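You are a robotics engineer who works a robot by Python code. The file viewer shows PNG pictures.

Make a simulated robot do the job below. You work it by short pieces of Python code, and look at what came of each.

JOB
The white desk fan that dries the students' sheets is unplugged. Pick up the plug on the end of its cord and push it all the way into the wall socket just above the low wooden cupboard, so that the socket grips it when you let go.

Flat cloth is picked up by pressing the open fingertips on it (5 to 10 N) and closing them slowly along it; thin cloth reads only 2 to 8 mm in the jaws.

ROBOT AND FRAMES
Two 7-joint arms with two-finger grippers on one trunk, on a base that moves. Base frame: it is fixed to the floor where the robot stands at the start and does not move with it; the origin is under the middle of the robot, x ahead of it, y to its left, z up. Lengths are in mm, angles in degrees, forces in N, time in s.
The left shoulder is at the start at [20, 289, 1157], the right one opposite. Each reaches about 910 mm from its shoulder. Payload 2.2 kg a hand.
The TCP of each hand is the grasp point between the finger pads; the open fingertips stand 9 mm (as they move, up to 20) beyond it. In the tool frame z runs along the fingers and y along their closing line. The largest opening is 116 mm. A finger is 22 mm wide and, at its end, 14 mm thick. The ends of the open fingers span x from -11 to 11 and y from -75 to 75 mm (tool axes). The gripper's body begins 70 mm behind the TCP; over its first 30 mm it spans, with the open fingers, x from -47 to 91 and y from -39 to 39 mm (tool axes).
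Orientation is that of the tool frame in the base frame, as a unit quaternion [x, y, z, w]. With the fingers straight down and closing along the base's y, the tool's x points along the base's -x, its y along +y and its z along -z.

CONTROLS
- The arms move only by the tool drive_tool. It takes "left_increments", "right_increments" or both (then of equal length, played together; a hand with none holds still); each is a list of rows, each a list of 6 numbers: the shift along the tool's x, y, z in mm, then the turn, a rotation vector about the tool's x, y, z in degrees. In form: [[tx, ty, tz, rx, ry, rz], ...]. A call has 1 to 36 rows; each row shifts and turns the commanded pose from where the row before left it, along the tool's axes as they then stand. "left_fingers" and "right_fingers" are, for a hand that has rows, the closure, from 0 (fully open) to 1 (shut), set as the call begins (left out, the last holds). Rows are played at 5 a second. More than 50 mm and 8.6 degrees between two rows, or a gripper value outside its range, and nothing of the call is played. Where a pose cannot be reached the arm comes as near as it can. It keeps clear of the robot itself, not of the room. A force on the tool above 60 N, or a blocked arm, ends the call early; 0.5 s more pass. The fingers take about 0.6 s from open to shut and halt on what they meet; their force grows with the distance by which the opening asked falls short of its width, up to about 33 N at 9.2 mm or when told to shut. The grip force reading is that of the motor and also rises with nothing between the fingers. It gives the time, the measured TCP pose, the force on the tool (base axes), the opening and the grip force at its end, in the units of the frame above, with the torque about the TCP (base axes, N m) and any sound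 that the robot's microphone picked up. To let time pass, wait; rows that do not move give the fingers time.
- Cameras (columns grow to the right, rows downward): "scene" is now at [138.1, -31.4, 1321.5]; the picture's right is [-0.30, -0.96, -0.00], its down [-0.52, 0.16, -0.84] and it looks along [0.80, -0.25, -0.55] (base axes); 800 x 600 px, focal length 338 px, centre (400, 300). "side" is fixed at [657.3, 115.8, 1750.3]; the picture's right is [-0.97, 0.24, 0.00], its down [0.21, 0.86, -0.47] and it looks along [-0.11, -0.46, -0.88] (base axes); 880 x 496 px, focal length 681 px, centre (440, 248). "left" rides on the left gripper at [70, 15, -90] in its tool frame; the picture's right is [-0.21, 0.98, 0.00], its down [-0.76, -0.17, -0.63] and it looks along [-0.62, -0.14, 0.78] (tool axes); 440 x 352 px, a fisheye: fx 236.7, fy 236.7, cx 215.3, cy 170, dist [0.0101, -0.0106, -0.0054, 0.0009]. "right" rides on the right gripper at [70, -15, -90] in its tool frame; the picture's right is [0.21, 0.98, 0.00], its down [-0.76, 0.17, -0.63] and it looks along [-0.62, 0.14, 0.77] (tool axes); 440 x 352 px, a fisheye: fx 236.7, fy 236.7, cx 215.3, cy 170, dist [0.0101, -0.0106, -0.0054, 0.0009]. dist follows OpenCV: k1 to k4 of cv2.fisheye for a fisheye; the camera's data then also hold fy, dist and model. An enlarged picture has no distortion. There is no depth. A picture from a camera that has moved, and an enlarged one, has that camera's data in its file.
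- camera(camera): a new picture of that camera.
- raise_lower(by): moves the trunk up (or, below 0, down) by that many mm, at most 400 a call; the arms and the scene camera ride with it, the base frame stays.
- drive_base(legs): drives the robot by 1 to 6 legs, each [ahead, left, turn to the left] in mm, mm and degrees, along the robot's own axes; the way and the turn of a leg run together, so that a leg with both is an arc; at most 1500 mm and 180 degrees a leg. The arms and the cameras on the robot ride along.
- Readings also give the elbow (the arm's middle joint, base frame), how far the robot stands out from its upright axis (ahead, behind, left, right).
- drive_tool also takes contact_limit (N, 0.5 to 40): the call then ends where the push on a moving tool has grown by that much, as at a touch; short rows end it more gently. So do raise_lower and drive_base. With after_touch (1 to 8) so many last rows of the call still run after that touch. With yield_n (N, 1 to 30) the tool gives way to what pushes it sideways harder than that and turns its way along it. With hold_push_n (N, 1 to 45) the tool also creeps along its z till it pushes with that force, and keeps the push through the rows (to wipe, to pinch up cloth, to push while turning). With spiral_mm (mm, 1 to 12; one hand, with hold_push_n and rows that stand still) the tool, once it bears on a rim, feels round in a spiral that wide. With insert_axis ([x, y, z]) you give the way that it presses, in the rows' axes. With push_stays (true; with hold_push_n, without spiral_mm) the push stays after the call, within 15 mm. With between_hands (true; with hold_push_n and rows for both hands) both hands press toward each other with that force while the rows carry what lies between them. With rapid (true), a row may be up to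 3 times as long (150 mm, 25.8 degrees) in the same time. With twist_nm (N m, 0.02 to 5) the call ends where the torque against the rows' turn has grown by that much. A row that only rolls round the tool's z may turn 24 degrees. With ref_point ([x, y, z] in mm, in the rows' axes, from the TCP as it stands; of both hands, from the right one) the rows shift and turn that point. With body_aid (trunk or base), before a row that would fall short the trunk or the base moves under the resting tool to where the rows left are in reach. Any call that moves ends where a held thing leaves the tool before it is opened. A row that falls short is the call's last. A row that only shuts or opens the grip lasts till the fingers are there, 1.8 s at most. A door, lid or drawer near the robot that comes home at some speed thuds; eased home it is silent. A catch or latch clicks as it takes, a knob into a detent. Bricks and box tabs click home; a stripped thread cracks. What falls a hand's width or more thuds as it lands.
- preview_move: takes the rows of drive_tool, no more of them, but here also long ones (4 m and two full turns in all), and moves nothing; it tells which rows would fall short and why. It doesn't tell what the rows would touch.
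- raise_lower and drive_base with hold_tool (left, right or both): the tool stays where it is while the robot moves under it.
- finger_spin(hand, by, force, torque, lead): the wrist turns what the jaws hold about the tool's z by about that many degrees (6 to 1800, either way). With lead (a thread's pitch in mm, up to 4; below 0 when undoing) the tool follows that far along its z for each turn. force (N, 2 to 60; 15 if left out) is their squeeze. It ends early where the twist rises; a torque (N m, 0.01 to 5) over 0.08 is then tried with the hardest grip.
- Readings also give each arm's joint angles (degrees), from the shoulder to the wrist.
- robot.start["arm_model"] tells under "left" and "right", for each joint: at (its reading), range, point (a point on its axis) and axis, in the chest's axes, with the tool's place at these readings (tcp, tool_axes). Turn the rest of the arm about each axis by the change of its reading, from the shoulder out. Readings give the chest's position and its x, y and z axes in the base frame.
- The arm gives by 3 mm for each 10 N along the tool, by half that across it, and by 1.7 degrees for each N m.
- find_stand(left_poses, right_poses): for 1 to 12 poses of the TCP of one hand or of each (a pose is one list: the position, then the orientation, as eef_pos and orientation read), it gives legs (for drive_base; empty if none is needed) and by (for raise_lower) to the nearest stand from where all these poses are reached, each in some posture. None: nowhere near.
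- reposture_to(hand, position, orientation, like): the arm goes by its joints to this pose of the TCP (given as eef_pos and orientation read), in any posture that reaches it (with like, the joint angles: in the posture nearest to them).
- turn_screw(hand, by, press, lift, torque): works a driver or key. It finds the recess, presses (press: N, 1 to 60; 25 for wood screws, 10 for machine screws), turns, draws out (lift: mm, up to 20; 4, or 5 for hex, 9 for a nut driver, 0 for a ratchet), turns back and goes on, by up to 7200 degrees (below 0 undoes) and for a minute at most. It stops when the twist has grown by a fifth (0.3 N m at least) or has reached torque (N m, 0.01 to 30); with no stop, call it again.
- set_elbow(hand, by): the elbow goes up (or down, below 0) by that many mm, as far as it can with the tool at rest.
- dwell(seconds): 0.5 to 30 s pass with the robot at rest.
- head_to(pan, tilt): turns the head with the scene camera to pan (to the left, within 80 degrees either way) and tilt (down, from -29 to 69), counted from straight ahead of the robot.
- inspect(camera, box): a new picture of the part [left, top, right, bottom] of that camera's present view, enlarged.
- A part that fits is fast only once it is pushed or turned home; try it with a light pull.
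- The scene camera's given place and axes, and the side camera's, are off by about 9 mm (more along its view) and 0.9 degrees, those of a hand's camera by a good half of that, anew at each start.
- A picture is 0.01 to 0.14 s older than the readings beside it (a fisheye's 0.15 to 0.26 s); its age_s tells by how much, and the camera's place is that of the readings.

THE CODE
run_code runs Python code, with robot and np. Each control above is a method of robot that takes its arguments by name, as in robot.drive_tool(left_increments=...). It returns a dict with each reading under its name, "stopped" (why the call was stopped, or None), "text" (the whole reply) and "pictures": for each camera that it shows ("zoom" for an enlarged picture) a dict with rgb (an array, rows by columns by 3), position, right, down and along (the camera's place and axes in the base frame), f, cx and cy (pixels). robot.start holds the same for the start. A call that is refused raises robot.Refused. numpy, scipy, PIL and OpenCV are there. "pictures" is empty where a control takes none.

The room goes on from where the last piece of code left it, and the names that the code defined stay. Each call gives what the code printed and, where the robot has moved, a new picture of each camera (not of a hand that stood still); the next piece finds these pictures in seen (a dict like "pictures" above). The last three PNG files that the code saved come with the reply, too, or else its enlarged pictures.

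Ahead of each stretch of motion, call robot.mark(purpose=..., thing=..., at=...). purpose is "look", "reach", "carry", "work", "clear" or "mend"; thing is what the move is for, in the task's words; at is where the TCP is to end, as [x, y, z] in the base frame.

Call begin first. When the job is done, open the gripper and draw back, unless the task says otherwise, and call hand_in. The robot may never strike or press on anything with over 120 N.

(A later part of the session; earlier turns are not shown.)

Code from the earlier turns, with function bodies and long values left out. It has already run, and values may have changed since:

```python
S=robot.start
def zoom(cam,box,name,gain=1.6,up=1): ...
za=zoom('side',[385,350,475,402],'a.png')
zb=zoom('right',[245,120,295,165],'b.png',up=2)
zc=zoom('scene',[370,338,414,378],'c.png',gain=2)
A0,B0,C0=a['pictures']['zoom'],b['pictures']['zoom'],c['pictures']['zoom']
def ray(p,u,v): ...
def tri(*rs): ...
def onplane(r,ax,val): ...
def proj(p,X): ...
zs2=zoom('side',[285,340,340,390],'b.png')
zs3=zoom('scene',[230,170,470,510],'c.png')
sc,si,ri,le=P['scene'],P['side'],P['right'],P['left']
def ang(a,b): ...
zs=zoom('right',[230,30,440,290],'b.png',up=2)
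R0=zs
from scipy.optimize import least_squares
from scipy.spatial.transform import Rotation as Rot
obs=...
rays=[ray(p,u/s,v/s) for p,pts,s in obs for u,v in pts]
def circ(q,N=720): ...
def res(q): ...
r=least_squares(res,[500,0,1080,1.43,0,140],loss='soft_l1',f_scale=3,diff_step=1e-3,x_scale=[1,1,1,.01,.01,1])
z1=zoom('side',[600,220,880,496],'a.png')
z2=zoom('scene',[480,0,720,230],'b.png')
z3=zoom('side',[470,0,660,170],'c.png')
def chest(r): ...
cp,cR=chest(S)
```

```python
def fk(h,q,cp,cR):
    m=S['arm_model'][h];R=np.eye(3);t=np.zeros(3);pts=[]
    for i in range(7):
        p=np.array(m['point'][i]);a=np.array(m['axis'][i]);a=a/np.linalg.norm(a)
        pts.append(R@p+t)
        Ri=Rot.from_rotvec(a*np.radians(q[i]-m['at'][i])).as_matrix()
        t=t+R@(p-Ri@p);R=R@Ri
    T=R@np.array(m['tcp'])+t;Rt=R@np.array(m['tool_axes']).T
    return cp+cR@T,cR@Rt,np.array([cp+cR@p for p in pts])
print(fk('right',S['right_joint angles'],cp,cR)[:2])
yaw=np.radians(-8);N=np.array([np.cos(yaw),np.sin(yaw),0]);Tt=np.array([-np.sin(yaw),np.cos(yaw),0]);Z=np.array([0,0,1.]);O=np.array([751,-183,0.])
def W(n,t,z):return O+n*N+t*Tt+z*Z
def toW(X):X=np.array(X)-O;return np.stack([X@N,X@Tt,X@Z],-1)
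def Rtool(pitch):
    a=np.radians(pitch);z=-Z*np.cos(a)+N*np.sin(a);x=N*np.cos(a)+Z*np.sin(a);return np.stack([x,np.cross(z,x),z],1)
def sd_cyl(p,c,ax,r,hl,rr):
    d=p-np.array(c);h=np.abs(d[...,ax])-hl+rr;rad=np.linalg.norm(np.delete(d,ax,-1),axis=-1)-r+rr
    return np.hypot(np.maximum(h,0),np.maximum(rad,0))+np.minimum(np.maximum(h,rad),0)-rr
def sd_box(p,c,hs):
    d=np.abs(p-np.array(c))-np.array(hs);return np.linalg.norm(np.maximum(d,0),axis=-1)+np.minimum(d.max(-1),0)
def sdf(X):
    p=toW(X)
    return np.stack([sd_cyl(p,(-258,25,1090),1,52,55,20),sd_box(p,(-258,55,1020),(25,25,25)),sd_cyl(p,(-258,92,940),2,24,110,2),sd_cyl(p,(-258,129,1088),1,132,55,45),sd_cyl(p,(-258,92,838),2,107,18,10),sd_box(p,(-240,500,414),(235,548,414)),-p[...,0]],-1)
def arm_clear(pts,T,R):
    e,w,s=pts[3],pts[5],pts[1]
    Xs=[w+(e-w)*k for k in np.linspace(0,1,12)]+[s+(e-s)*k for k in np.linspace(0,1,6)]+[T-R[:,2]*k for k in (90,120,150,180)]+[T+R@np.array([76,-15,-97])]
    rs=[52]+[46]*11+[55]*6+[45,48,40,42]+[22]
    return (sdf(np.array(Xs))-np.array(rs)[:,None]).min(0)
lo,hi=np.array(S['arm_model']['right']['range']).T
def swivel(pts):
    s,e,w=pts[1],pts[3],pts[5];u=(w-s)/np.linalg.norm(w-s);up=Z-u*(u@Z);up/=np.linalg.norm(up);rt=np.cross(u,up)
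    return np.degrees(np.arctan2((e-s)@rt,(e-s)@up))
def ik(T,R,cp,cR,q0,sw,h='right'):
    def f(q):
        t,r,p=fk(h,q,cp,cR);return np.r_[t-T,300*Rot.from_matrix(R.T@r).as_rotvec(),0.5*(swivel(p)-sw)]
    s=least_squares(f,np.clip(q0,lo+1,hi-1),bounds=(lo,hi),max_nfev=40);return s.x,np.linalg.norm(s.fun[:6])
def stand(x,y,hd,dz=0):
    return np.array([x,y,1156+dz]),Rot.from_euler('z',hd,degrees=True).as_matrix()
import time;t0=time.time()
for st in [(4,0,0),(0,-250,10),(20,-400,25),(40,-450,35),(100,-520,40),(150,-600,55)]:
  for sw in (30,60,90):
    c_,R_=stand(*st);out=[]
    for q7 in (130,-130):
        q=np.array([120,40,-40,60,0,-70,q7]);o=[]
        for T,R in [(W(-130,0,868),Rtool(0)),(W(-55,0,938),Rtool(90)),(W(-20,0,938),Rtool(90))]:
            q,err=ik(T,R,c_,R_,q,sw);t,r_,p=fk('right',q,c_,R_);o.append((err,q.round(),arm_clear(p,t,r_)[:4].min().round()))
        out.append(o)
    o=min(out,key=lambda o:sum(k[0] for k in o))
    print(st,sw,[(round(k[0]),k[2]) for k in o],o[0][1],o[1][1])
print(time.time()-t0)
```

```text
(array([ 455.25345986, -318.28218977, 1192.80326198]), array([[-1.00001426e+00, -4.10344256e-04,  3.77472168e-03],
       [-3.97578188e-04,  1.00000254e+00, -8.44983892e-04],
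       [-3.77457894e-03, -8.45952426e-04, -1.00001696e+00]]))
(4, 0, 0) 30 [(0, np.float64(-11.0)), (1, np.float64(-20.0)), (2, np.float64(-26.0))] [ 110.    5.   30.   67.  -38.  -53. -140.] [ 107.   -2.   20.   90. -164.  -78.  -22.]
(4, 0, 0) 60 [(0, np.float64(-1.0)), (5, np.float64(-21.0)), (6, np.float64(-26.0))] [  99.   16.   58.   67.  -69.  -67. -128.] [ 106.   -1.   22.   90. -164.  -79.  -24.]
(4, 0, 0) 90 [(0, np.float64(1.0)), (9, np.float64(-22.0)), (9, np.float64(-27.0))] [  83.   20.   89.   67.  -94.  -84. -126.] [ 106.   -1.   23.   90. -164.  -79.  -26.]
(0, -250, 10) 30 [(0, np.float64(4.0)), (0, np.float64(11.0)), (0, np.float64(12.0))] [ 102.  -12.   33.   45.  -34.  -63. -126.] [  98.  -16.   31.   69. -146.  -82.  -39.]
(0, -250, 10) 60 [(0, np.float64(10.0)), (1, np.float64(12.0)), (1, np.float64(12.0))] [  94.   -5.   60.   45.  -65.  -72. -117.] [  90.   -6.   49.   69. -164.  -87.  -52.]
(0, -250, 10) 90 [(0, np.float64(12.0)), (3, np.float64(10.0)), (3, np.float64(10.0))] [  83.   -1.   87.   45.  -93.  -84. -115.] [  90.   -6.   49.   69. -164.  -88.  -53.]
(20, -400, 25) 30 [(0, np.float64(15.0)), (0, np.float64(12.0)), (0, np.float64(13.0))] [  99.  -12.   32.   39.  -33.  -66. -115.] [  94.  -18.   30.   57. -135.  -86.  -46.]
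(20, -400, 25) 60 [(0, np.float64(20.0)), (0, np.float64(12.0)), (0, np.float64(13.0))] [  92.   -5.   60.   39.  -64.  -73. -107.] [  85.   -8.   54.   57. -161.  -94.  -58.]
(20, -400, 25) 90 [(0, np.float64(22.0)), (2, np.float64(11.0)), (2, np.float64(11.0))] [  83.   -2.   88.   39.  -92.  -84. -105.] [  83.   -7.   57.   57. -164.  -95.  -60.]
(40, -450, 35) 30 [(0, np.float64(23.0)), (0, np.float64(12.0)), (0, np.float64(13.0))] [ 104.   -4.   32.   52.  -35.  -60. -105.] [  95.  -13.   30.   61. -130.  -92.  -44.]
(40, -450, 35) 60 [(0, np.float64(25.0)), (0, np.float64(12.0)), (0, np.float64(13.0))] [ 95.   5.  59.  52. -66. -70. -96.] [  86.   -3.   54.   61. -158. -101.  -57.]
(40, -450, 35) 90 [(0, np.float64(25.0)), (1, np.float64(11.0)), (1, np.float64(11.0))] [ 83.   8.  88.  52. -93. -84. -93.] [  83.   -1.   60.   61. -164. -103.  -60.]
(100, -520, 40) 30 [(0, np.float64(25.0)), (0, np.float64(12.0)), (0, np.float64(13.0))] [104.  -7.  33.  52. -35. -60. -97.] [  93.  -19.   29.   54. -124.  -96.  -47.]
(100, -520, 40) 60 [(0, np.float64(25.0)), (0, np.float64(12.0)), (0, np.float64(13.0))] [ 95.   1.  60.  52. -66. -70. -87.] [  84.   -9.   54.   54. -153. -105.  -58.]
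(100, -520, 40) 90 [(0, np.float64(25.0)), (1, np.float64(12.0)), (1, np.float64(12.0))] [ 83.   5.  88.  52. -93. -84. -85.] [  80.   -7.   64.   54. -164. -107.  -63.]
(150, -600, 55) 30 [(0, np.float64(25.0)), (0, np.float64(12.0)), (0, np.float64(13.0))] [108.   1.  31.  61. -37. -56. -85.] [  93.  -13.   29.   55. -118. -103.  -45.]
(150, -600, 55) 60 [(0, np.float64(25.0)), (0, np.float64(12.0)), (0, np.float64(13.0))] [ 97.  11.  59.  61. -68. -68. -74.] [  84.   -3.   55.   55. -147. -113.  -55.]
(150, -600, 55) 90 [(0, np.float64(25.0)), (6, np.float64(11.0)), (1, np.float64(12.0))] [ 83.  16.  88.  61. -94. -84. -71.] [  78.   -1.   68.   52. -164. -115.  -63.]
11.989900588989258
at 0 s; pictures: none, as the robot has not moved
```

```python
cur=S
def pose(r,h='right'):
    return np.array(r[h+'_eef_pos'],float),Rot.from_quat(r[h+'_orientation']).as_matrix()
def rows_from(poses,p0,R0):
    rows=[]
    for p,R in poses:
        rows.append([*(R0.T@(p-p0)),*np.degrees(Rot.from_matrix(R0.T@R).as_rotvec())]);p0,R0=p,R
    return [[float(round(v,3)) for v in r] for r in rows]
def ease(n):
    s=np.arange(1,n+1)/n;return 0.5*s+0.5*(3*s**2-2*s**3)
def line(p0,R0,p1,R1,n):
    rv=Rot.from_matrix(R0.T@R1).as_rotvec()
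    return [(p0+(p1-p0)*s,R0@Rot.from_rotvec(rv*s).as_matrix()) for s in ease(n)]
def show(r,h='right'):
    global cur;cur=r
    p,R=pose(r,h);print('stopped',r['stopped'],'| t',r['clock'],'| pos',p,'wall',toW(p).round(1),'| F',r[h+'_wrist_force'],'M',r[h+'_moment'],'| w',r[h+'_width'],r[h+'_gripper_force'],'| q',r[h+'_joint angles'],'elbow',r[h+'_elbow'],'base',r['robot x, y, heading'],'chest',r['chest position'])
p0,R0_=pose(S,'left')
tgt=p0+np.array([-50,15,80])
poses=[(p0+np.array([-50*s**2,15*s**2,80*s]),R0_) for s in ease(5)]
rows=rows_from(poses,p0,R0_)
print(robot.preview_move(left_increments=rows)['text'])
robot.mark(purpose='clear',thing='white desk fan',at=tgt.tolist())
r=robot.drive_tool(left_increments=rows,contact_limit=None) if False else robot.drive_tool(left_increments=rows)
show(r,'left')
```

```text
every row is in reach
stopped None | t 2.3 | pos [ 421.9   56.2 1310.2] wall [-359.2  191.1 1310.2] | F [0.8, -0.6, -0.8] M [0.03, 0.02, 0.0] | w 114.6 0.0 | q [165.1, -4.2, 34.1, 77.2, -5.0, -88.1, 34.2] elbow [136.5, 242.8, 1499.5] base [3.6, 1.6, 0.0] chest [4.3, -0.8, 1155.9]
at 2 s; pictures: scene, left, side
```

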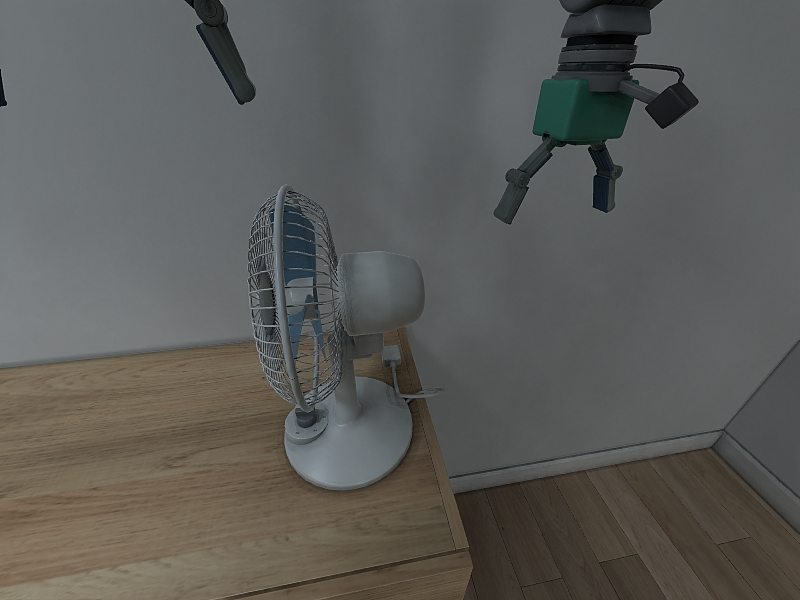

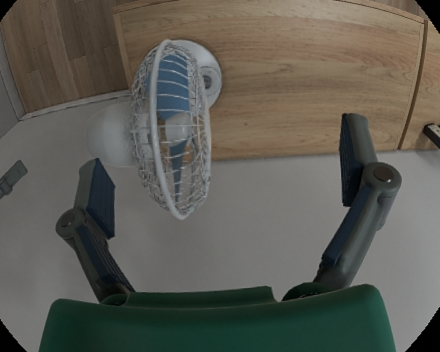

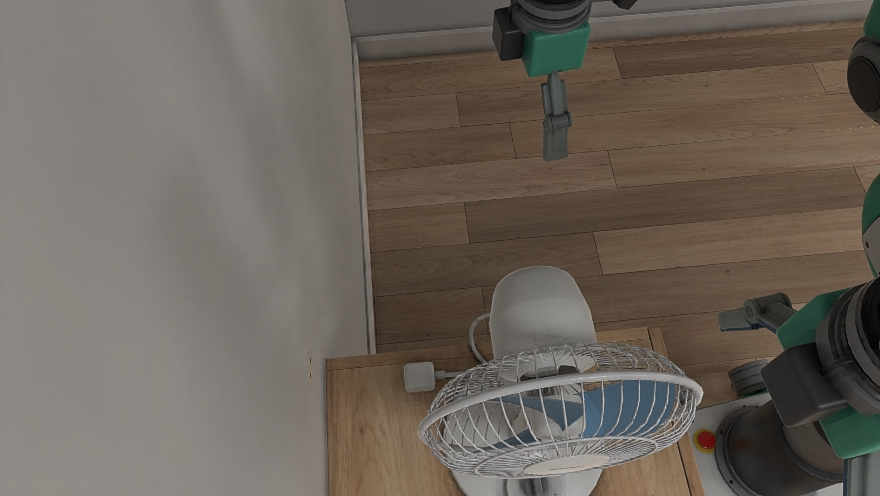

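```python
th=np.radians(36);V=np.array([[np.sin(th),-(1-np.cos(th))],[1-np.cos(th),np.sin(th)]])/th
v=np.linalg.solve(V,np.array([35-3.6,-450-1.6]));print(v)
Rb=Rot.from_euler('z',36,degrees=True).as_matrix()
endp=np.array([35,-450,0])+Rb@(np.array(cur['right_eef_pos'])-[3.6,1.6,0]);print(endp,toW(endp))
robot.mark(purpose='reach',thing='plug',at=endp.tolist())
r=robot.drive_base(legs=[[float(v[0]),float(v[1]),36]])
show(r);print(r['text'])
```

```text
[-111.51420435 -446.50887298]
[ 590.79579604 -443.95739245 1189.8       ] [-122.32685814 -280.7138889  1189.8       ]
stopped None | t 5.7 | pos [ 596.7 -453.4 1189.1] wall [-115.2 -289.2 1189.1] | F [0.1, -0.3, -0.3] M [0.02, 0.02, 0.01] | w 114.3 0.1 | q [166.8, 2.6, -2.5, 99.9, -2.1, -66.7, -2.2] elbow [325.5, -631.1, 1504.1] base [34.8, -462.3, 35.8] chest [40.5, -461.4, 1154.4]
clock: 5.7
left_eef_pos: [346.6, -170.2, 1309.1]
left_orientation: [-0.309, 0.951, 0.002, -0.002]
left_wrist_force: [0.2, -0.5, -0.3]
left_moment: [0.03, 0.01, 0.01]
left_width: 114.6
left_gripper_force: 0.0
left_joint angles: [165.1, -4.2, 34.1, 77.3, -5.0, -88.1, 34.2]
left_elbow: [4.1, -182.2, 1497.1]
right_eef_pos: [596.7, -453.4, 1189.1]
right_orientation: [-0.309, 0.951, 0.001, -0.001]
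right_wrist_force: [0.1, -0.3, -0.3]
right_moment: [0.02, 0.02, 0.01]
right_width: 114.3
right_gripper_force: 0.1
right_joint angles: [166.8, 2.6, -2.5, 99.9, -2.1, -66.7, -2.2]
right_elbow: [325.5, -631.1, 1504.1]
trunk travel left (down, up): [-300.0, 190.0]
robot x, y, heading: [34.8, -462.3, 35.8]
stands out: [506.0, 290.0, 350.0, 397.0]
chest position: [40.5, -461.4, 1154.4]
chest axes: [[0.8094, 0.5873, -0.0032], [-0.5873, 0.8094, 0.0017], [0.0036, 0.0005, 1.0]]
head pan, tilt: [-17.2, 33.1]
at 6 s; pictures: scene, right, left, side
```

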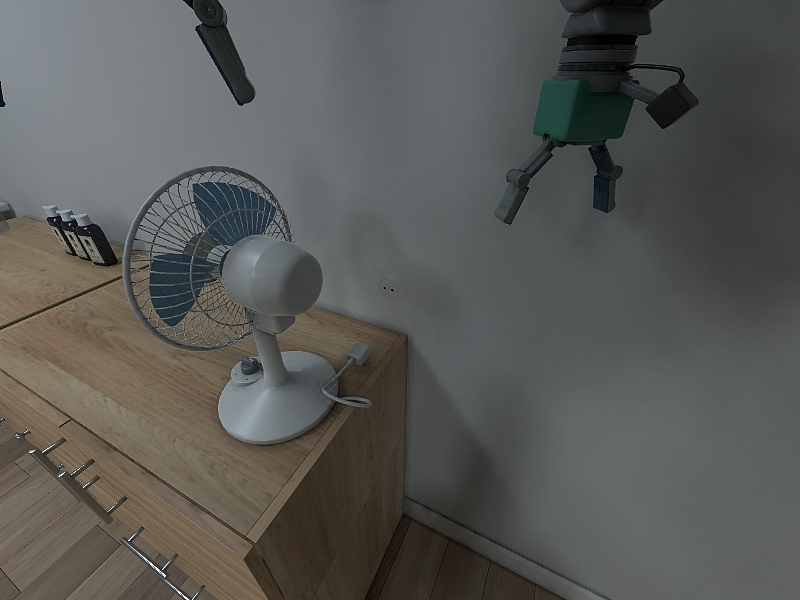

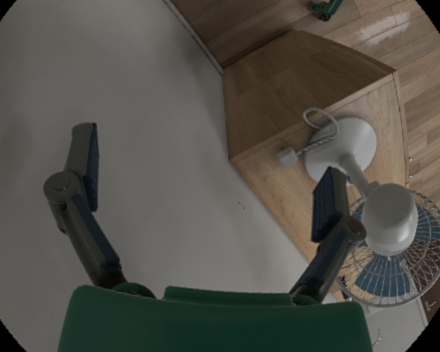

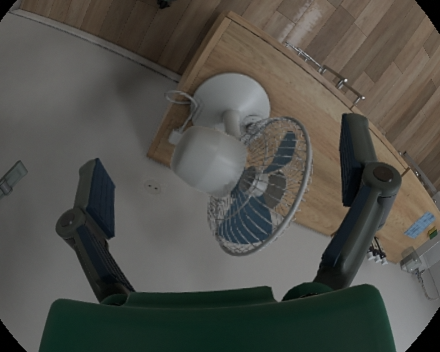

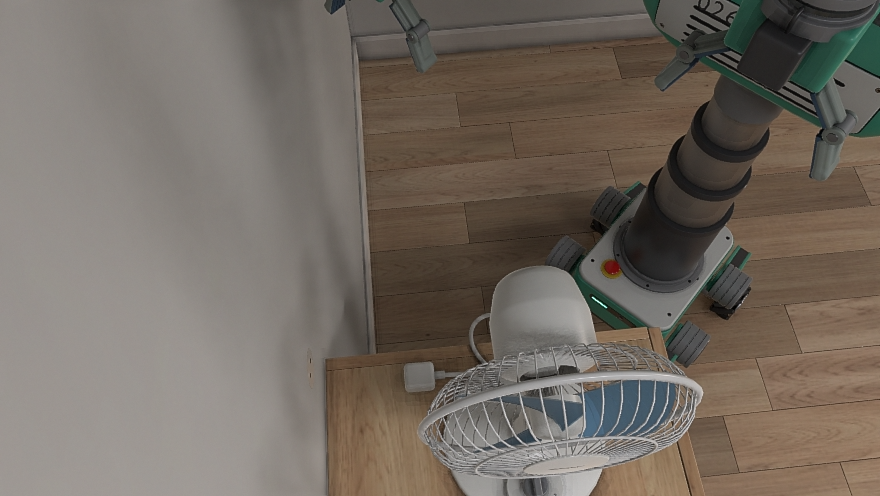

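```python
P1=dict(seen)
s1p=zoom('scene',[332,334,384,374],'a.png',gain=2)
r1p=zoom('right',[266,136,310,176],'b.png',up=2)
s1s=zoom('scene',[366,270,412,306],'c.png',gain=2)
```

```text
a.png (600, 800, 3) 5073.2 1030.0 -510.0
b.png (440, 440, 3) 1641.4 -307.3 323.2
c.png (600, 800, 3) 5411.4 576.0 492.0
at 6 s; pictures: a.png, b.png, c.png
```

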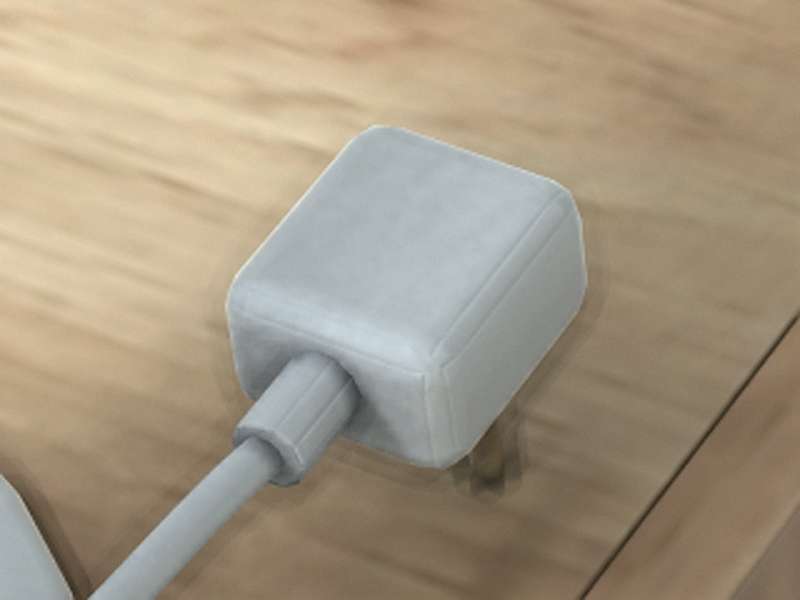

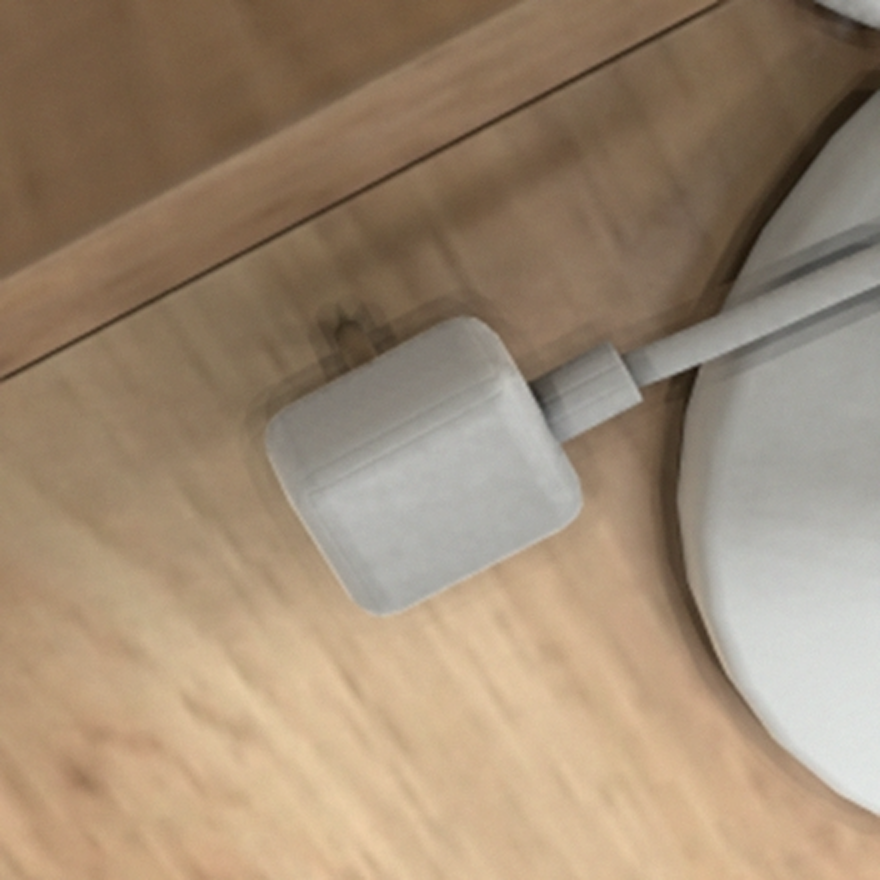

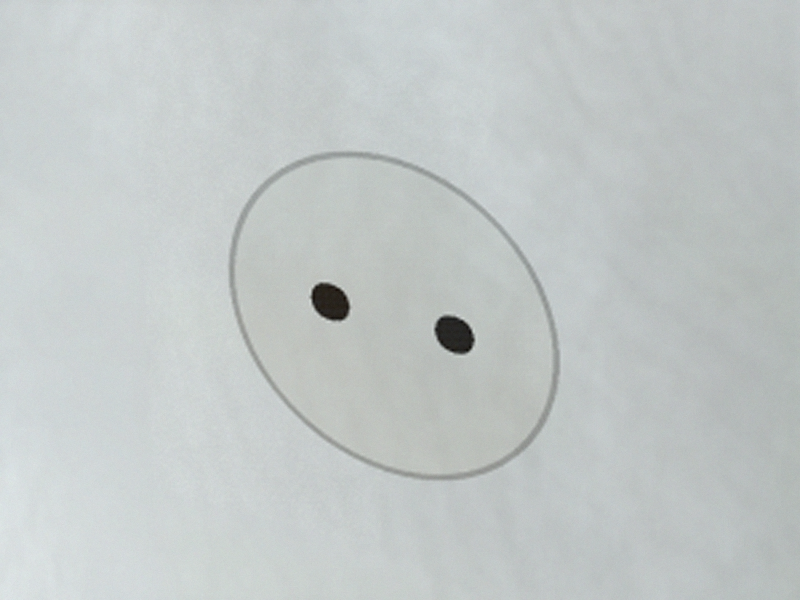

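```python
s1f=zoom('scene',[190,220,430,450],'a.png',gain=1.8)
r1s=zoom('right',[222,186,262,226],'b.png',up=2)
l1s=zoom('left',[132,166,172,206],'c.png',up=2)
```

```text
a.png (600, 800, 3) 882.3 634.8 208.7
b.png (440, 440, 3) 1641.4 29.7 -36.1
c.png (440, 440, 3) 1641.4 675.2 103.2
at 6 s; pictures: a.png, b.png, c.png
```

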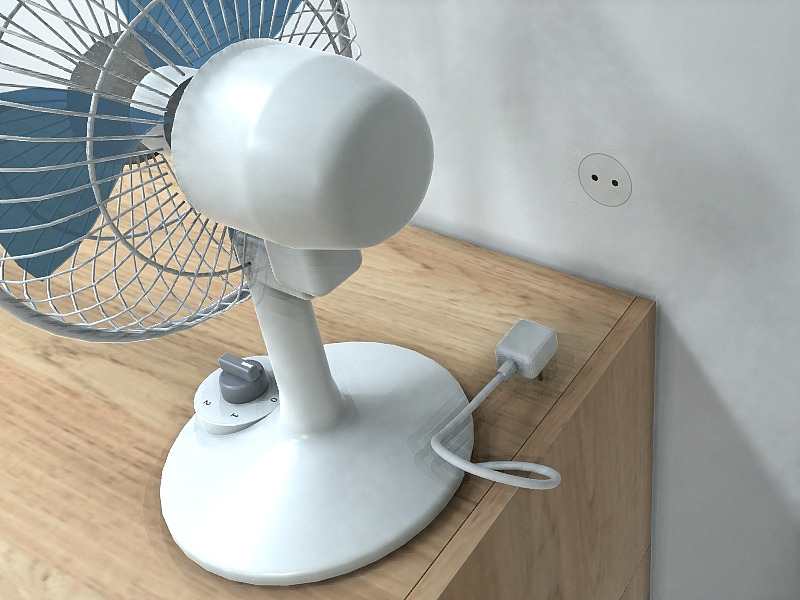

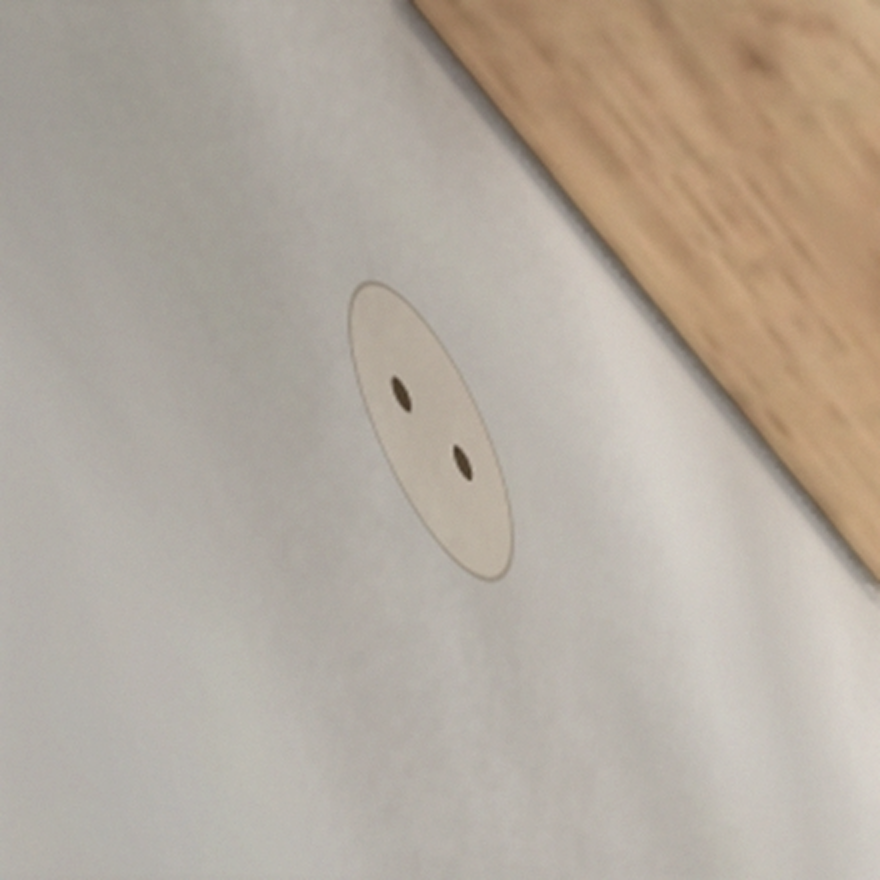

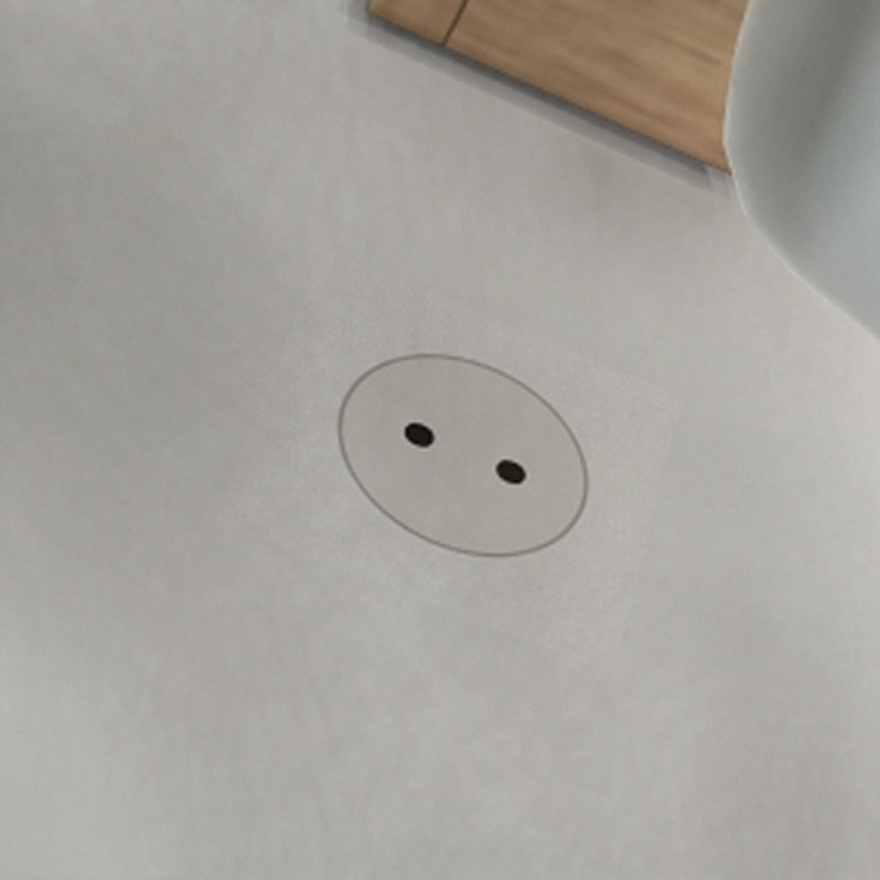

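```python
import copy
def mk(p,f,cx,cy):
    d={k:p[k] for k in('position','right','down','along')};d.update(f=f,cx=cx,cy=cy);return d
r0s=mk(ri,1641.4,-11.1,-66.0)
def hole_c(z,u,v,rad=40):
    g=z['rgb'].astype(float).mean(2);u0,v0=int(u-rad),int(v-rad);s=g[v0:int(v+rad),u0:int(u+rad)]
    bg=np.median(s);w=np.clip((bg-s)/(bg-s.min())-0.25,0,0.4);yy,xx=np.mgrid[:s.shape[0],:s.shape[1]]
    return ((w*xx).sum()/w.sum()+u0+.5,(w*yy).sum()/w.sum()+v0+.5)
OBS=[] # cam, pic, point, u, v
def add(cam,p,name,u,v,s=1):OBS.append((cam,p,name,u/s,v/s))
add('right',r0s,'H1',374,409,2);add('right',r0s,'H2',484,436,2)
add('side',zs2,'H1',420,207);add('side',zs2,'H2',422,354)
add('scene',s1s,'H1',454,334);add('scene',s1s,'H2',330,301)
add('right',r1s,'H1',401,394,2);add('right',r1s,'H2',463,463,2)
add('left',l1s,'H1',419,435,2);add('left',l1s,'H2',510,472,2)
add('side',zs2,'seam',574,307);add('right',B0,'seam',114,231);add('scene',C0,'seam',383,104);add('scene',s1f,'seam',637,296);add('left',l1s,'seam',443,45,2)
add('side',za,'rel',582,235);add('right',zb,'rel',514,280,2);add('scene',zc,'rel',421,445);add('scene',s1p,'rel',266,458);add('right',r1p,'rel',627,373,2)
add('scene',s1p,'pin1',488,484);add('right',r1p,'pin1',346,322,2)
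zf1=zoom('scene',[225,515,275,565],'a.png',gain=2)
zf2=zoom('side',[625,315,685,349],'b.png')
zf3=zoom('right',[372,52,412,92],'c.png',up=2)
```

```text
a.png (600, 800, 3) 4058.6 2200.0 -2580.0
b.png (496, 880, 3) 9940.1 -2696.5 -977.4
c.png (440, 440, 3) 991.4 -807.9 795.1
at 6 s; pictures: a.png, b.png, c.png
```

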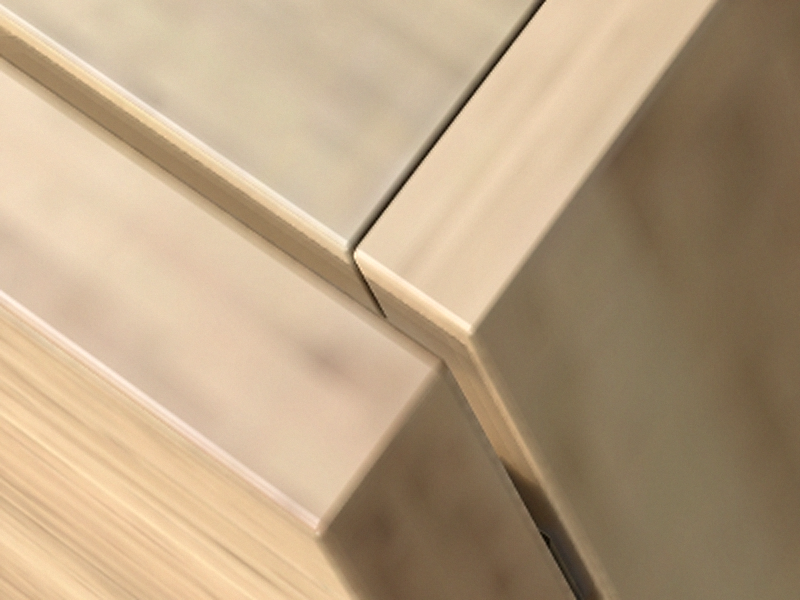

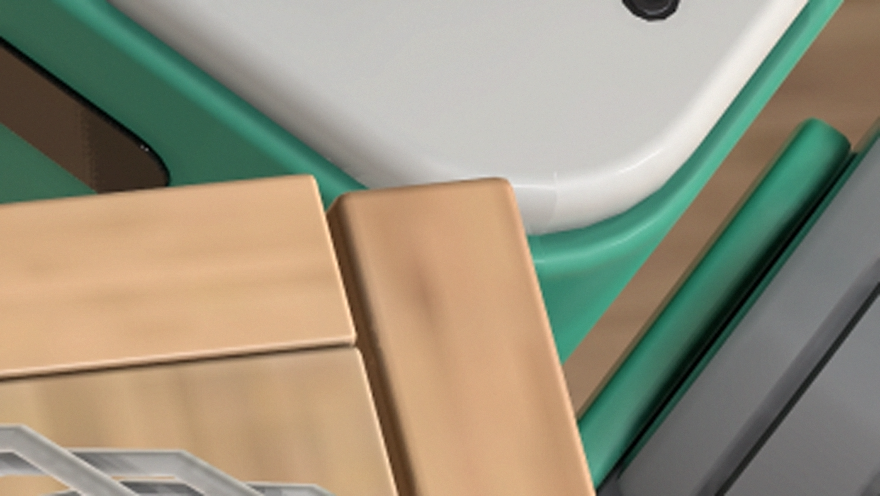

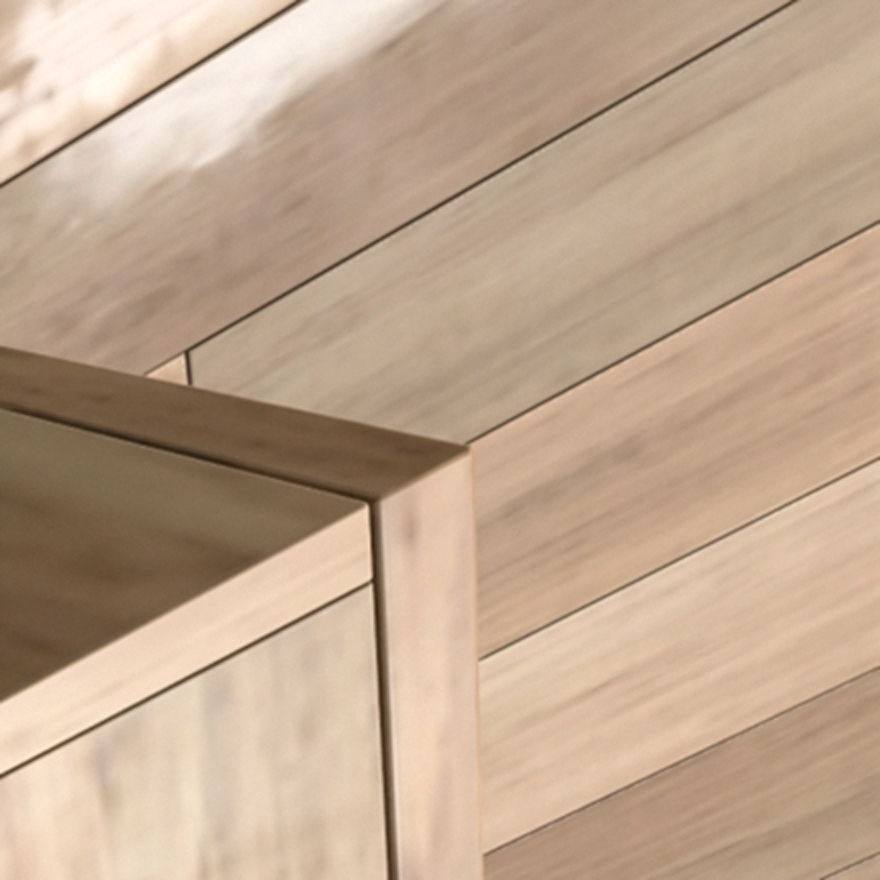

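```python
add('scene',zf1,'fseam',351,251);add('side',zf2,'fseam',356,344);add('right',zf3,'fseam',372,580,2)
add('right',mk(ri,551.7,-164.9,659.0),'fseam',331,216,2);add('left',mk(le,261.3,355.7,308.8),'fseam',380,71,2);add('scene',sc,'fseam',456,551.5)
CAMS=['scene','side','right','left']
def corr(p,e):
    M=np.stack([p['right'],p['down'],p['along']],1);U,_,Vt=np.linalg.svd(M);M=U@Vt
    M2=M@Rot.from_rotvec(np.radians(e[3:])).as_matrix()
    d=dict(p);d.update(position=np.array(p['position'])+M@e[:3],right=M2[:,0],down=M2[:,1],along=M2[:,2]);return d
def bundle(verbose=True):
    names=sorted({o[2] for o in OBS})
    X0=np.array([tri(*[ray(o[1],o[3],o[4]) for o in OBS if o[2]==n])[0] for n in names])
    def f(x):
        E=dict(zip(CAMS,x[:24].reshape(4,6)));X=dict(zip(names,x[24:].reshape(-1,3)));r=[]
        for cam,p,n,u,v in OBS:
            pc=corr(p,E[cam]);d=np.linalg.norm(X[n]-pc['position'])
            r+=list((proj(pc,X[n])-[u,v])/p['f']*d/(0.3+0.0007*d))
        for c in CAMS:
            s=(7,0.7) if c in('scene','side') else (3.5,0.4)
            r+=list(E[c][:3]/s[0])+list(E[c][3:]/s[1])
        r+=[(X['H1'][2]-X['H2'][2])/0.3,(X['seam'][2]-X['fseam'][2])/0.5]
        return np.array(r)
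    s=least_squares(f,np.r_[np.zeros(24),X0.ravel()],loss='soft_l1')
    E=dict(zip(CAMS,s.x[:24].reshape(4,6)));X=dict(zip(names,s.x[24:].reshape(-1,3)))
    sd=np.sqrt(np.diag(np.linalg.inv(s.jac.T@s.jac)))[24:].reshape(-1,3)
    if verbose:
        for c in CAMS:print(c,E[c].round(2))
        for n,k in zip(names,sd):print(n,X[n].round(1),toW(X[n]).round(1),k.round(1))
        print([(o[0][:2],o[2],round(float(np.hypot(*s.fun[2*i:2*i+2])),1)) for i,o in enumerate(OBS)])
        print('yaw',ang(X['fseam'],X['seam']),'holes',np.linalg.norm(X['H1']-X['H2']),ang(X['H1'],X['H2'])-90)
    return E,X
E,X=bundle()
# plug silhouettes
SIL=[('scene',s1p,1,[(385,126),(450,145),(540,175),(577,205),(586,280),(560,340),(500,412),(448,468),(400,459),(240,385),(228,305),(260,240),(330,160)]),
('right',r1p,2,[(465,317),(400,341),(300,392),(265,440),(290,505),(340,580),(385,616),(460,586),(560,530),(582,495),(510,355)]),
('side',za,1,[(260,125),(400,114),(465,125),(476,180),(487,320),(470,385),(400,392),(260,403),(205,380),(198,290),(192,170)]),
('right',zb,2,[(365,306),(300,400),(250,505),(275,565),(350,596),(440,618),(510,540),(566,435),(545,385),(420,320)]),
('scene',zc,1,[(330,118),(440,105),(488,118),(515,205),(536,300),(534,370),(505,403),(340,425),(278,415),(255,330),(240,240)])]
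def rb_res(q,sil,E,dims=None):
    c=q[:3];Rp=Rtool(0)@Rot.from_rotvec(np.radians(q[3:6])).as_matrix();hs=q[6:9] if dims is None else dims[:3];rr=q[9] if dims is None else dims[3];out=[]
    for cam,p,s,pts in sil:
        pc=corr(p,E[cam])
        for u,v in pts:
            o,d=ray(pc,u/s,v/s);t=(c-o)@d+np.linspace(-35,35,281)
            L=(o+np.outer(t,d)-c)@Rp;out.append((sd_box(L,(0,0,0),hs-rr)-rr).min())
    return np.array(out)
s=least_squares(lambda q:rb_res(q,SIL,E),[625,-165,858,0,0,0,19,18,12,4]);print(s.x.round(2),toW(s.x[:3]).round(1),s.fun.std());plug=s.x
```

```text
scene [ 1.4   2.55  5.2  -0.11  0.01  0.04]
side [-2.69  1.37  6.56 -0.15 -0.46 -0.29]
right [ 3.02 -2.38 -6.87  0.26 -0.32  0.02]
left [-2.46  0.47 -1.07  0.26 -0.15 -0.4 ]
H1 [ 757.5 -191.7  929.3] [  7.6  -7.7 929.3] [1.  0.9 5.2]
H2 [ 760.  -172.7  929.3] [  7.4  11.5 929.3] [1.  0.9 5.2]
fseam [ 292.9 -154.2  818.5] [-457.7  -35.2  818.5] [3.8 2.1 5.9]
pin1 [ 627.  -174.1  817.2] [-124.    -8.5  817.2] [1.4 1.4 6.2]
rel [ 592.7 -160.4  850.5] [-1.599e+02  4.000e-01  8.505e+02] [1.3 1.  5.7]
seam [ 751.2 -213.1  818.6] [  4.3 -29.8 818.6] [1.4 1.  5.9]
[('ri', 'H1', 0.4), ('ri', 'H2', 0.3), ('si', 'H1', 0.1), ('si', 'H2', 0.1), ('sc', 'H1', 0.6), ('sc', 'H2', 0.6), ('ri', 'H1', 0.4), ('ri', 'H2', 0.2), ('le', 'H1', 0.2), ('le', 'H2', 0.3), ('si', 'seam', 0.5), ('ri', 'seam', 0.2), ('sc', 'seam', 5.5), ('sc', 'seam', 0.6), ('le', 'seam', 0.7), ('si', 'rel', 0.4), ('ri', 'rel', 0.3), ('sc', 'rel', 0.7), ('sc', 'rel', 0.9), ('ri', 'rel', 0.1), ('sc', 'pin1', 0.5), ('ri', 'pin1', 0.5), ('sc', 'fseam', 1.3), ('si', 'fseam', 0.2), ('ri', 'fseam', 1.0), ('ri', 'fseam', 1.1), ('le', 'fseam', 0.1), ('sc', 'fseam', 1.7)]
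yaw -7.322394025321783 holes 19.188263065192533 -7.347473278219482
[ 6.2686e+02 -1.6510e+02  8.5024e+02 -3.0000e-02  1.9700e+00 -0.0000e+00
  2.0000e+01  1.8080e+01  1.2490e+01  6.2300e+00] [-1.254e+02  4.000e-01  8.502e+02] 0.44786018037999303
at 6 s; pictures: none, as the robot has not moved
```

```python
yaw=np.radians(-7.6);N=np.array([np.cos(yaw),np.sin(yaw),0]);Tt=np.array([-np.sin(yaw),np.cos(yaw),0]);O=(X['H1']+X['H2'])/2*[1,1,0]
print(toW(plug[:3]))
# re-measure fan with corrected cameras
def cr(cam,p,u,v,s=1):return ray(corr(p,E[cam]),u/s,v/s)
mot=[('scene',s1f,1,[(262,38),(330,52),(380,75),(415,100),(433,150),(425,200),(395,235),(360,249),(290,247),(230,225),(180,190)]),('scene',zs3,1,[(400,146),(450,143),(505,156),(527,185),(532,215),(526,255),(490,279),(430,291)]),('side',mk(si,1373.8,238.4,-4.0),1,[(340,165),(345,100),(365,55),(440,31),(505,55),(535,105),(550,160)])]
def mres(q):
    out=[]
    for cam,p,s_,pts in mot:
        for u,v in pts:
            o,d=cr(cam,p,u,v,s_);t=(W(-260,0,1080)-o)@d+np.linspace(-90,90,361);L=toW(o+np.outer(t,d))
            out.append(sd_cyl(L,(q[0],q[1]+80,q[2]),1,q[3],80,q[4]).min())
    return np.array(out)
m=least_squares(mres,[-260,-25,1080,50,20]);print('motor',m.x.round(1),m.fun.round(1))
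print('gear near corner',toW(tri(cr('scene',s1f,310,298),cr('scene',zs3,456,317))[0]))
gc=toW(tri(cr('scene',s1f,310,298),cr('scene',zs3,456,317))[0])
o,d=cr('scene',s1f,361,266);k=(gc[1]-toW(o)[1])/(d@Tt);print('gear far corner',toW(o+k*d))
cp,cR=chest(cur)
for sw in(-10,0,15,30,45):
    q=np.array([110,0,sw,55,-sw,-60,-110.]);o=[]
    for T,R in [(W(-133,0,920),Rtool(0)),(W(-133,0,860),Rtool(0)),(W(-55,0,929),Rtool(90)),(W(-20,0,929),Rtool(90))]:
        q,err=ik(T,R,cp,cR,q,sw);t,r_,p=fk('right',q,cp,cR);o.append((round(err),q.round().tolist(),toW(p[3]).round().tolist()))
    print(sw,*o,sep='\n   ')
p0,R0_=pose(cur)
pv=robot.preview_move(right_increments=rows_from(line(p0,R0_,W(-133,0,920),Rtool(0),24),p0,R0_));print(pv)
```

```text
[-1.32960357e+02 -5.26139215e-01  8.50237930e+02]
motor [-262.8  -33.5 1084.3   52.1   55.5] [ 0.2  0.5 -2.5  0.4 -0.   1.   1.1 -0.3 -0.  -0.7 -2.5  0.8  0.4 -0.
 -2.1 -3.6  2.  -0.8  1.  -0.4 -1.6  2.5  0.3  1.5 -0.1  1. ]
gear near corner [-288.53752044   31.58265695 1005.5       ]
gear far corner [-249.00071365   31.58265695  998.18597675]
-10
   (0, [113.0, -19.0, -3.0, 51.0, 11.0, -62.0, -125.0], [-308.0, -257.0, 1260.0])
   (0, [106.0, -19.0, -5.0, 48.0, 12.0, -58.0, -125.0], [-302.0, -249.0, 1221.0])
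   (1, [97.0, -23.0, 10.0, 57.0, -112.0, -81.0, -39.0], [-325.0, -232.0, 1167.0])
   (1, [95.0, -23.0, 3.0, 52.0, -108.0, -75.0, -41.0], [-321.0, -233.0, 1155.0])
0
   (0, [113.0, -15.0, 6.0, 51.0, -0.0, -61.0, -120.0], [-289.0, -267.0, 1262.0])
   (0, [106.0, -16.0, 4.0, 48.0, -0.0, -57.0, -120.0], [-284.0, -259.0, 1223.0])
   (0, [97.0, -23.0, 10.0, 57.0, -112.0, -81.0, -39.0], [-325.0, -232.0, 1167.0])
   (0, [95.0, -23.0, 3.0, 52.0, -108.0, -75.0, -41.0], [-322.0, -233.0, 1154.0])
15
   (0, [111.0, -9.0, 20.0, 51.0, -17.0, -62.0, -113.0], [-262.0, -283.0, 1258.0])
   (0, [105.0, -10.0, 18.0, 48.0, -18.0, -58.0, -113.0], [-259.0, -274.0, 1219.0])
   (0, [96.0, -20.0, 16.0, 57.0, -118.0, -85.0, -41.0], [-309.0, -239.0, 1163.0])
   (0, [94.0, -17.0, 15.0, 52.0, -120.0, -81.0, -43.0], [-295.0, -246.0, 1150.0])
30
   (0, [109.0, -3.0, 33.0, 51.0, -33.0, -65.0, -106.0], [-237.0, -298.0, 1246.0])
   (0, [102.0, -4.0, 31.0, 48.0, -35.0, -61.0, -106.0], [-236.0, -289.0, 1208.0])
   (0, [94.0, -13.0, 29.0, 57.0, -131.0, -91.0, -45.0], [-279.0, -254.0, 1150.0])
   (0, [92.0, -12.0, 28.0, 52.0, -133.0, -87.0, -47.0], [-269.0, -261.0, 1139.0])
45
   (0, [105.0, 1.0, 47.0, 51.0, -49.0, -69.0, -101.0], [-216.0, -312.0, 1227.0])
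   (0, [99.0, 0.0, 45.0, 48.0, -50.0, -65.0, -101.0], [-217.0, -303.0, 1190.0])
   (0, [90.0, -8.0, 41.0, 57.0, -144.0, -96.0, -50.0], [-255.0, -272.0, 1129.0])
   (0, [88.0, -6.0, 41.0, 52.0, -146.0, -91.0, -52.0], [-248.0, -277.0, 1120.0])
{'stopped': None, 'text': 'every row is in reach', 'every row is in reach': '', 'pictures': {}}
at 6 s; pictures: scene, side
```

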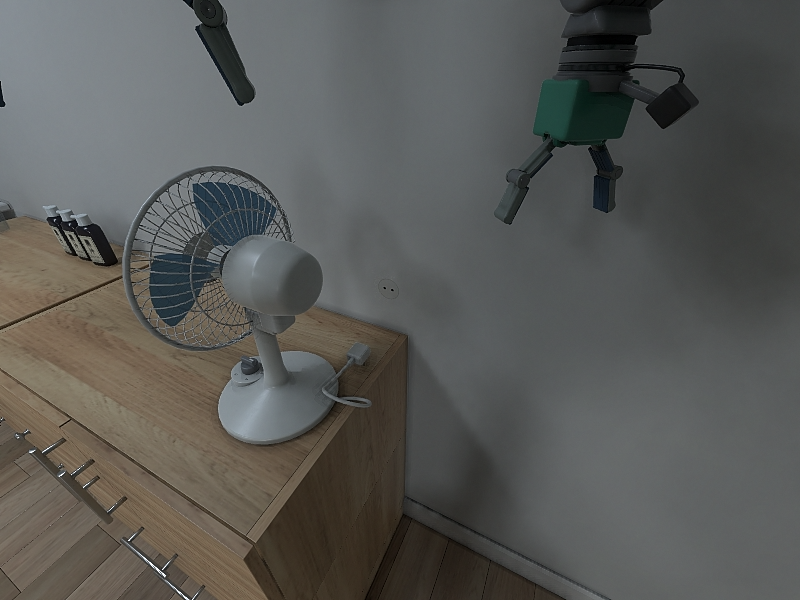

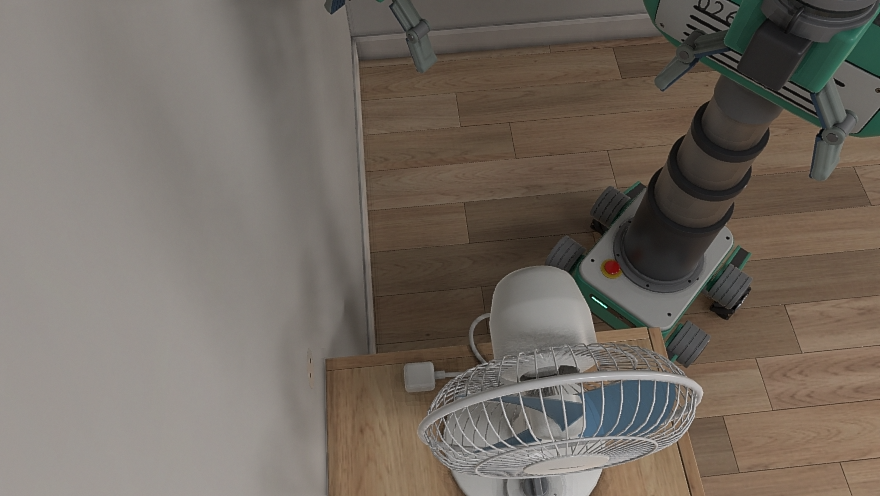

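```python
def sdf(X_):
    p=toW(X_)
    mot_=np.minimum(sd_cyl(p,(-263,45,1084),1,53,45,10),sd_cyl(p,(-263,0,1084),1,45,33,20))
    return np.stack([mot_,sd_box(p,(-266,58,1018),(24,27,22)),sd_cyl(p,(-263,90,935),2,24,110,2),sd_cyl(p,(-263,127,1082),1,132,55,45),sd_cyl(p,(-263,90,828),2,107,18,10),sd_box(p,(-245,500,409),(240,549,409.5)),-p[...,0]],-1)
def hand_clear(T,R,w=75):
    P_=[(0,w/2+8,5),(0,-w/2-8,5),(0,w/2+12,-25),(0,-w/2-12,-25),(0,0,-95),(0,0,-130),(0,0,-165),(76,-15,-97),(-35,0,-105)]
    rs=[14,14,14,14,48,42,40,22,25]
    return (sdf(np.array([T+R@np.array(k) for k in P_]))-np.array(rs)[:,None]).min(0)
def check(poses,q,sw,w=75):
    out=[]
    for T,R in poses:
        q,err=ik(T,R,cp,cR,q,sw);t,r_,p=fk('right',q,cp,cR)
        e,wr=p[3],p[5];Xs=np.array([wr+(e-wr)*k for k in np.linspace(0,1,14)]);a=(sdf(Xs)-np.array([52]+[46]*13)[:,None]).min(0)
        out.append(np.r_[err,toW(T),np.minimum(a,hand_clear(T,R,w)),q])
    return np.array(out)
def bez(P_,s):
    P_=[np.array(k,float) for k in P_]
    while len(P_)>1:P_=[a+(b-a)*s for a,b in zip(P_[:-1],P_[1:])]
    return P_[0]
p0,R0_=pose(cur);goal=W(-133,0,915);Rg=Rtool(0)
rv=Rot.from_matrix(R0_.T@Rg).as_rotvec();print(np.degrees(rv))
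n=24;poses=[]
for s_ in ease(n):
    k=min(1,s_/0.92)
    poses.append((bez([p0,W(-140,-190,1080),W(-133,-30,990),goal],s_),R0_@Rot.from_rotvec(rv*k).as_matrix()))
np.set_printoptions(linewidth=200,suppress=True)
c_=check(poses,np.array(cur['right_joint angles']),0);print(c_[::2].round())
rows=rows_from(poses,p0,R0_);print(np.abs(rows).max(0))
print(robot.preview_move(right_increments=rows)['text'])
if c_[:,4:11].min()>10:
    robot.mark(purpose='reach',thing='plug',at=goal.tolist())
    r=robot.drive_tool(right_increments=rows,right_fingers=0.4);show(r)
```

```text
[   0.1563279     0.13685473 -136.39973841]
[[   0. -126. -283. 1181.  231.  311.  345.  314.  405.  398.   73.  165.    1.   -3.   99.    0.  -66.   -7.]
 [   0. -128. -264. 1162.  211.  290.  324.  298.  380.  374.   73.  162.    0.   -1.   99.    0.  -63.  -14.]
 [   0. -130. -238. 1138.  188.  263.  299.  278.  350.  345.   71.  158.   -0.    1.   98.    0.  -61.  -23.]
 [   0. -132. -207. 1111.  163.  235.  271.  238.  315.  311.   70.  154.   -2.    3.   95.    0.  -59.  -33.]
 [   0. -134. -173. 1083.  140.  206.  244.  196.  279.  271.   70.  148.   -3.    5.   91.    0.  -57.  -45.]
 [   0. -134. -137. 1054.  100.  178.  208.  157.  242.  227.   72.  142.   -5.    7.   86.    0.  -56.  -58.]
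 [   0. -135. -102. 1025.   65.  138.  167.  123.  205.  189.   56.  136.   -8.    8.   80.    0.  -56.  -71.]
 [   0. -134.  -70.  998.   41.  104.  134.   95.  165.  161.   44.  130.  -10.    8.   73.    0.  -57.  -84.]
 [   0. -134.  -44.  974.   29.   80.  109.   73.  130.  136.   37.  125.  -12.    8.   66.    0.  -58.  -97.]
 [   0. -133.  -24.  952.   27.   65.   95.   55.  102.  115.   34.  120.  -13.    7.   60.   -0.  -59. -109.]
 [   0. -133.  -10.  934.   30.   59.   89.   42.   79.   97.   35.  116.  -14.    7.   55.   -0.  -60. -120.]
 [   0. -133.   -2.  920.   33.   56.   83.   33.   65.   83.   35.  113.  -15.    6.   52.   -0.  -61. -120.]]
[17.989 10.903 14.524  0.009  0.008  7.711]
every row is in reach
stopped None | t 11.6 | pos [ 623.9 -164.7  916.2] wall [-136.    -0.5  916.2] | F [-1.3, 0.2, -0.2] M [0.01, 0.04, -0.04] | w 67.5 0.1 | q [109.5, -3.0, 33.4, 53.5, -34.7, -63.7, -104.2] elbow [483.9, -449.2, 1251.5] base [34.6, -461.9, 35.8] chest [40.7, -459.7, 1155.4]
at 12 s; pictures: scene, right, side
```

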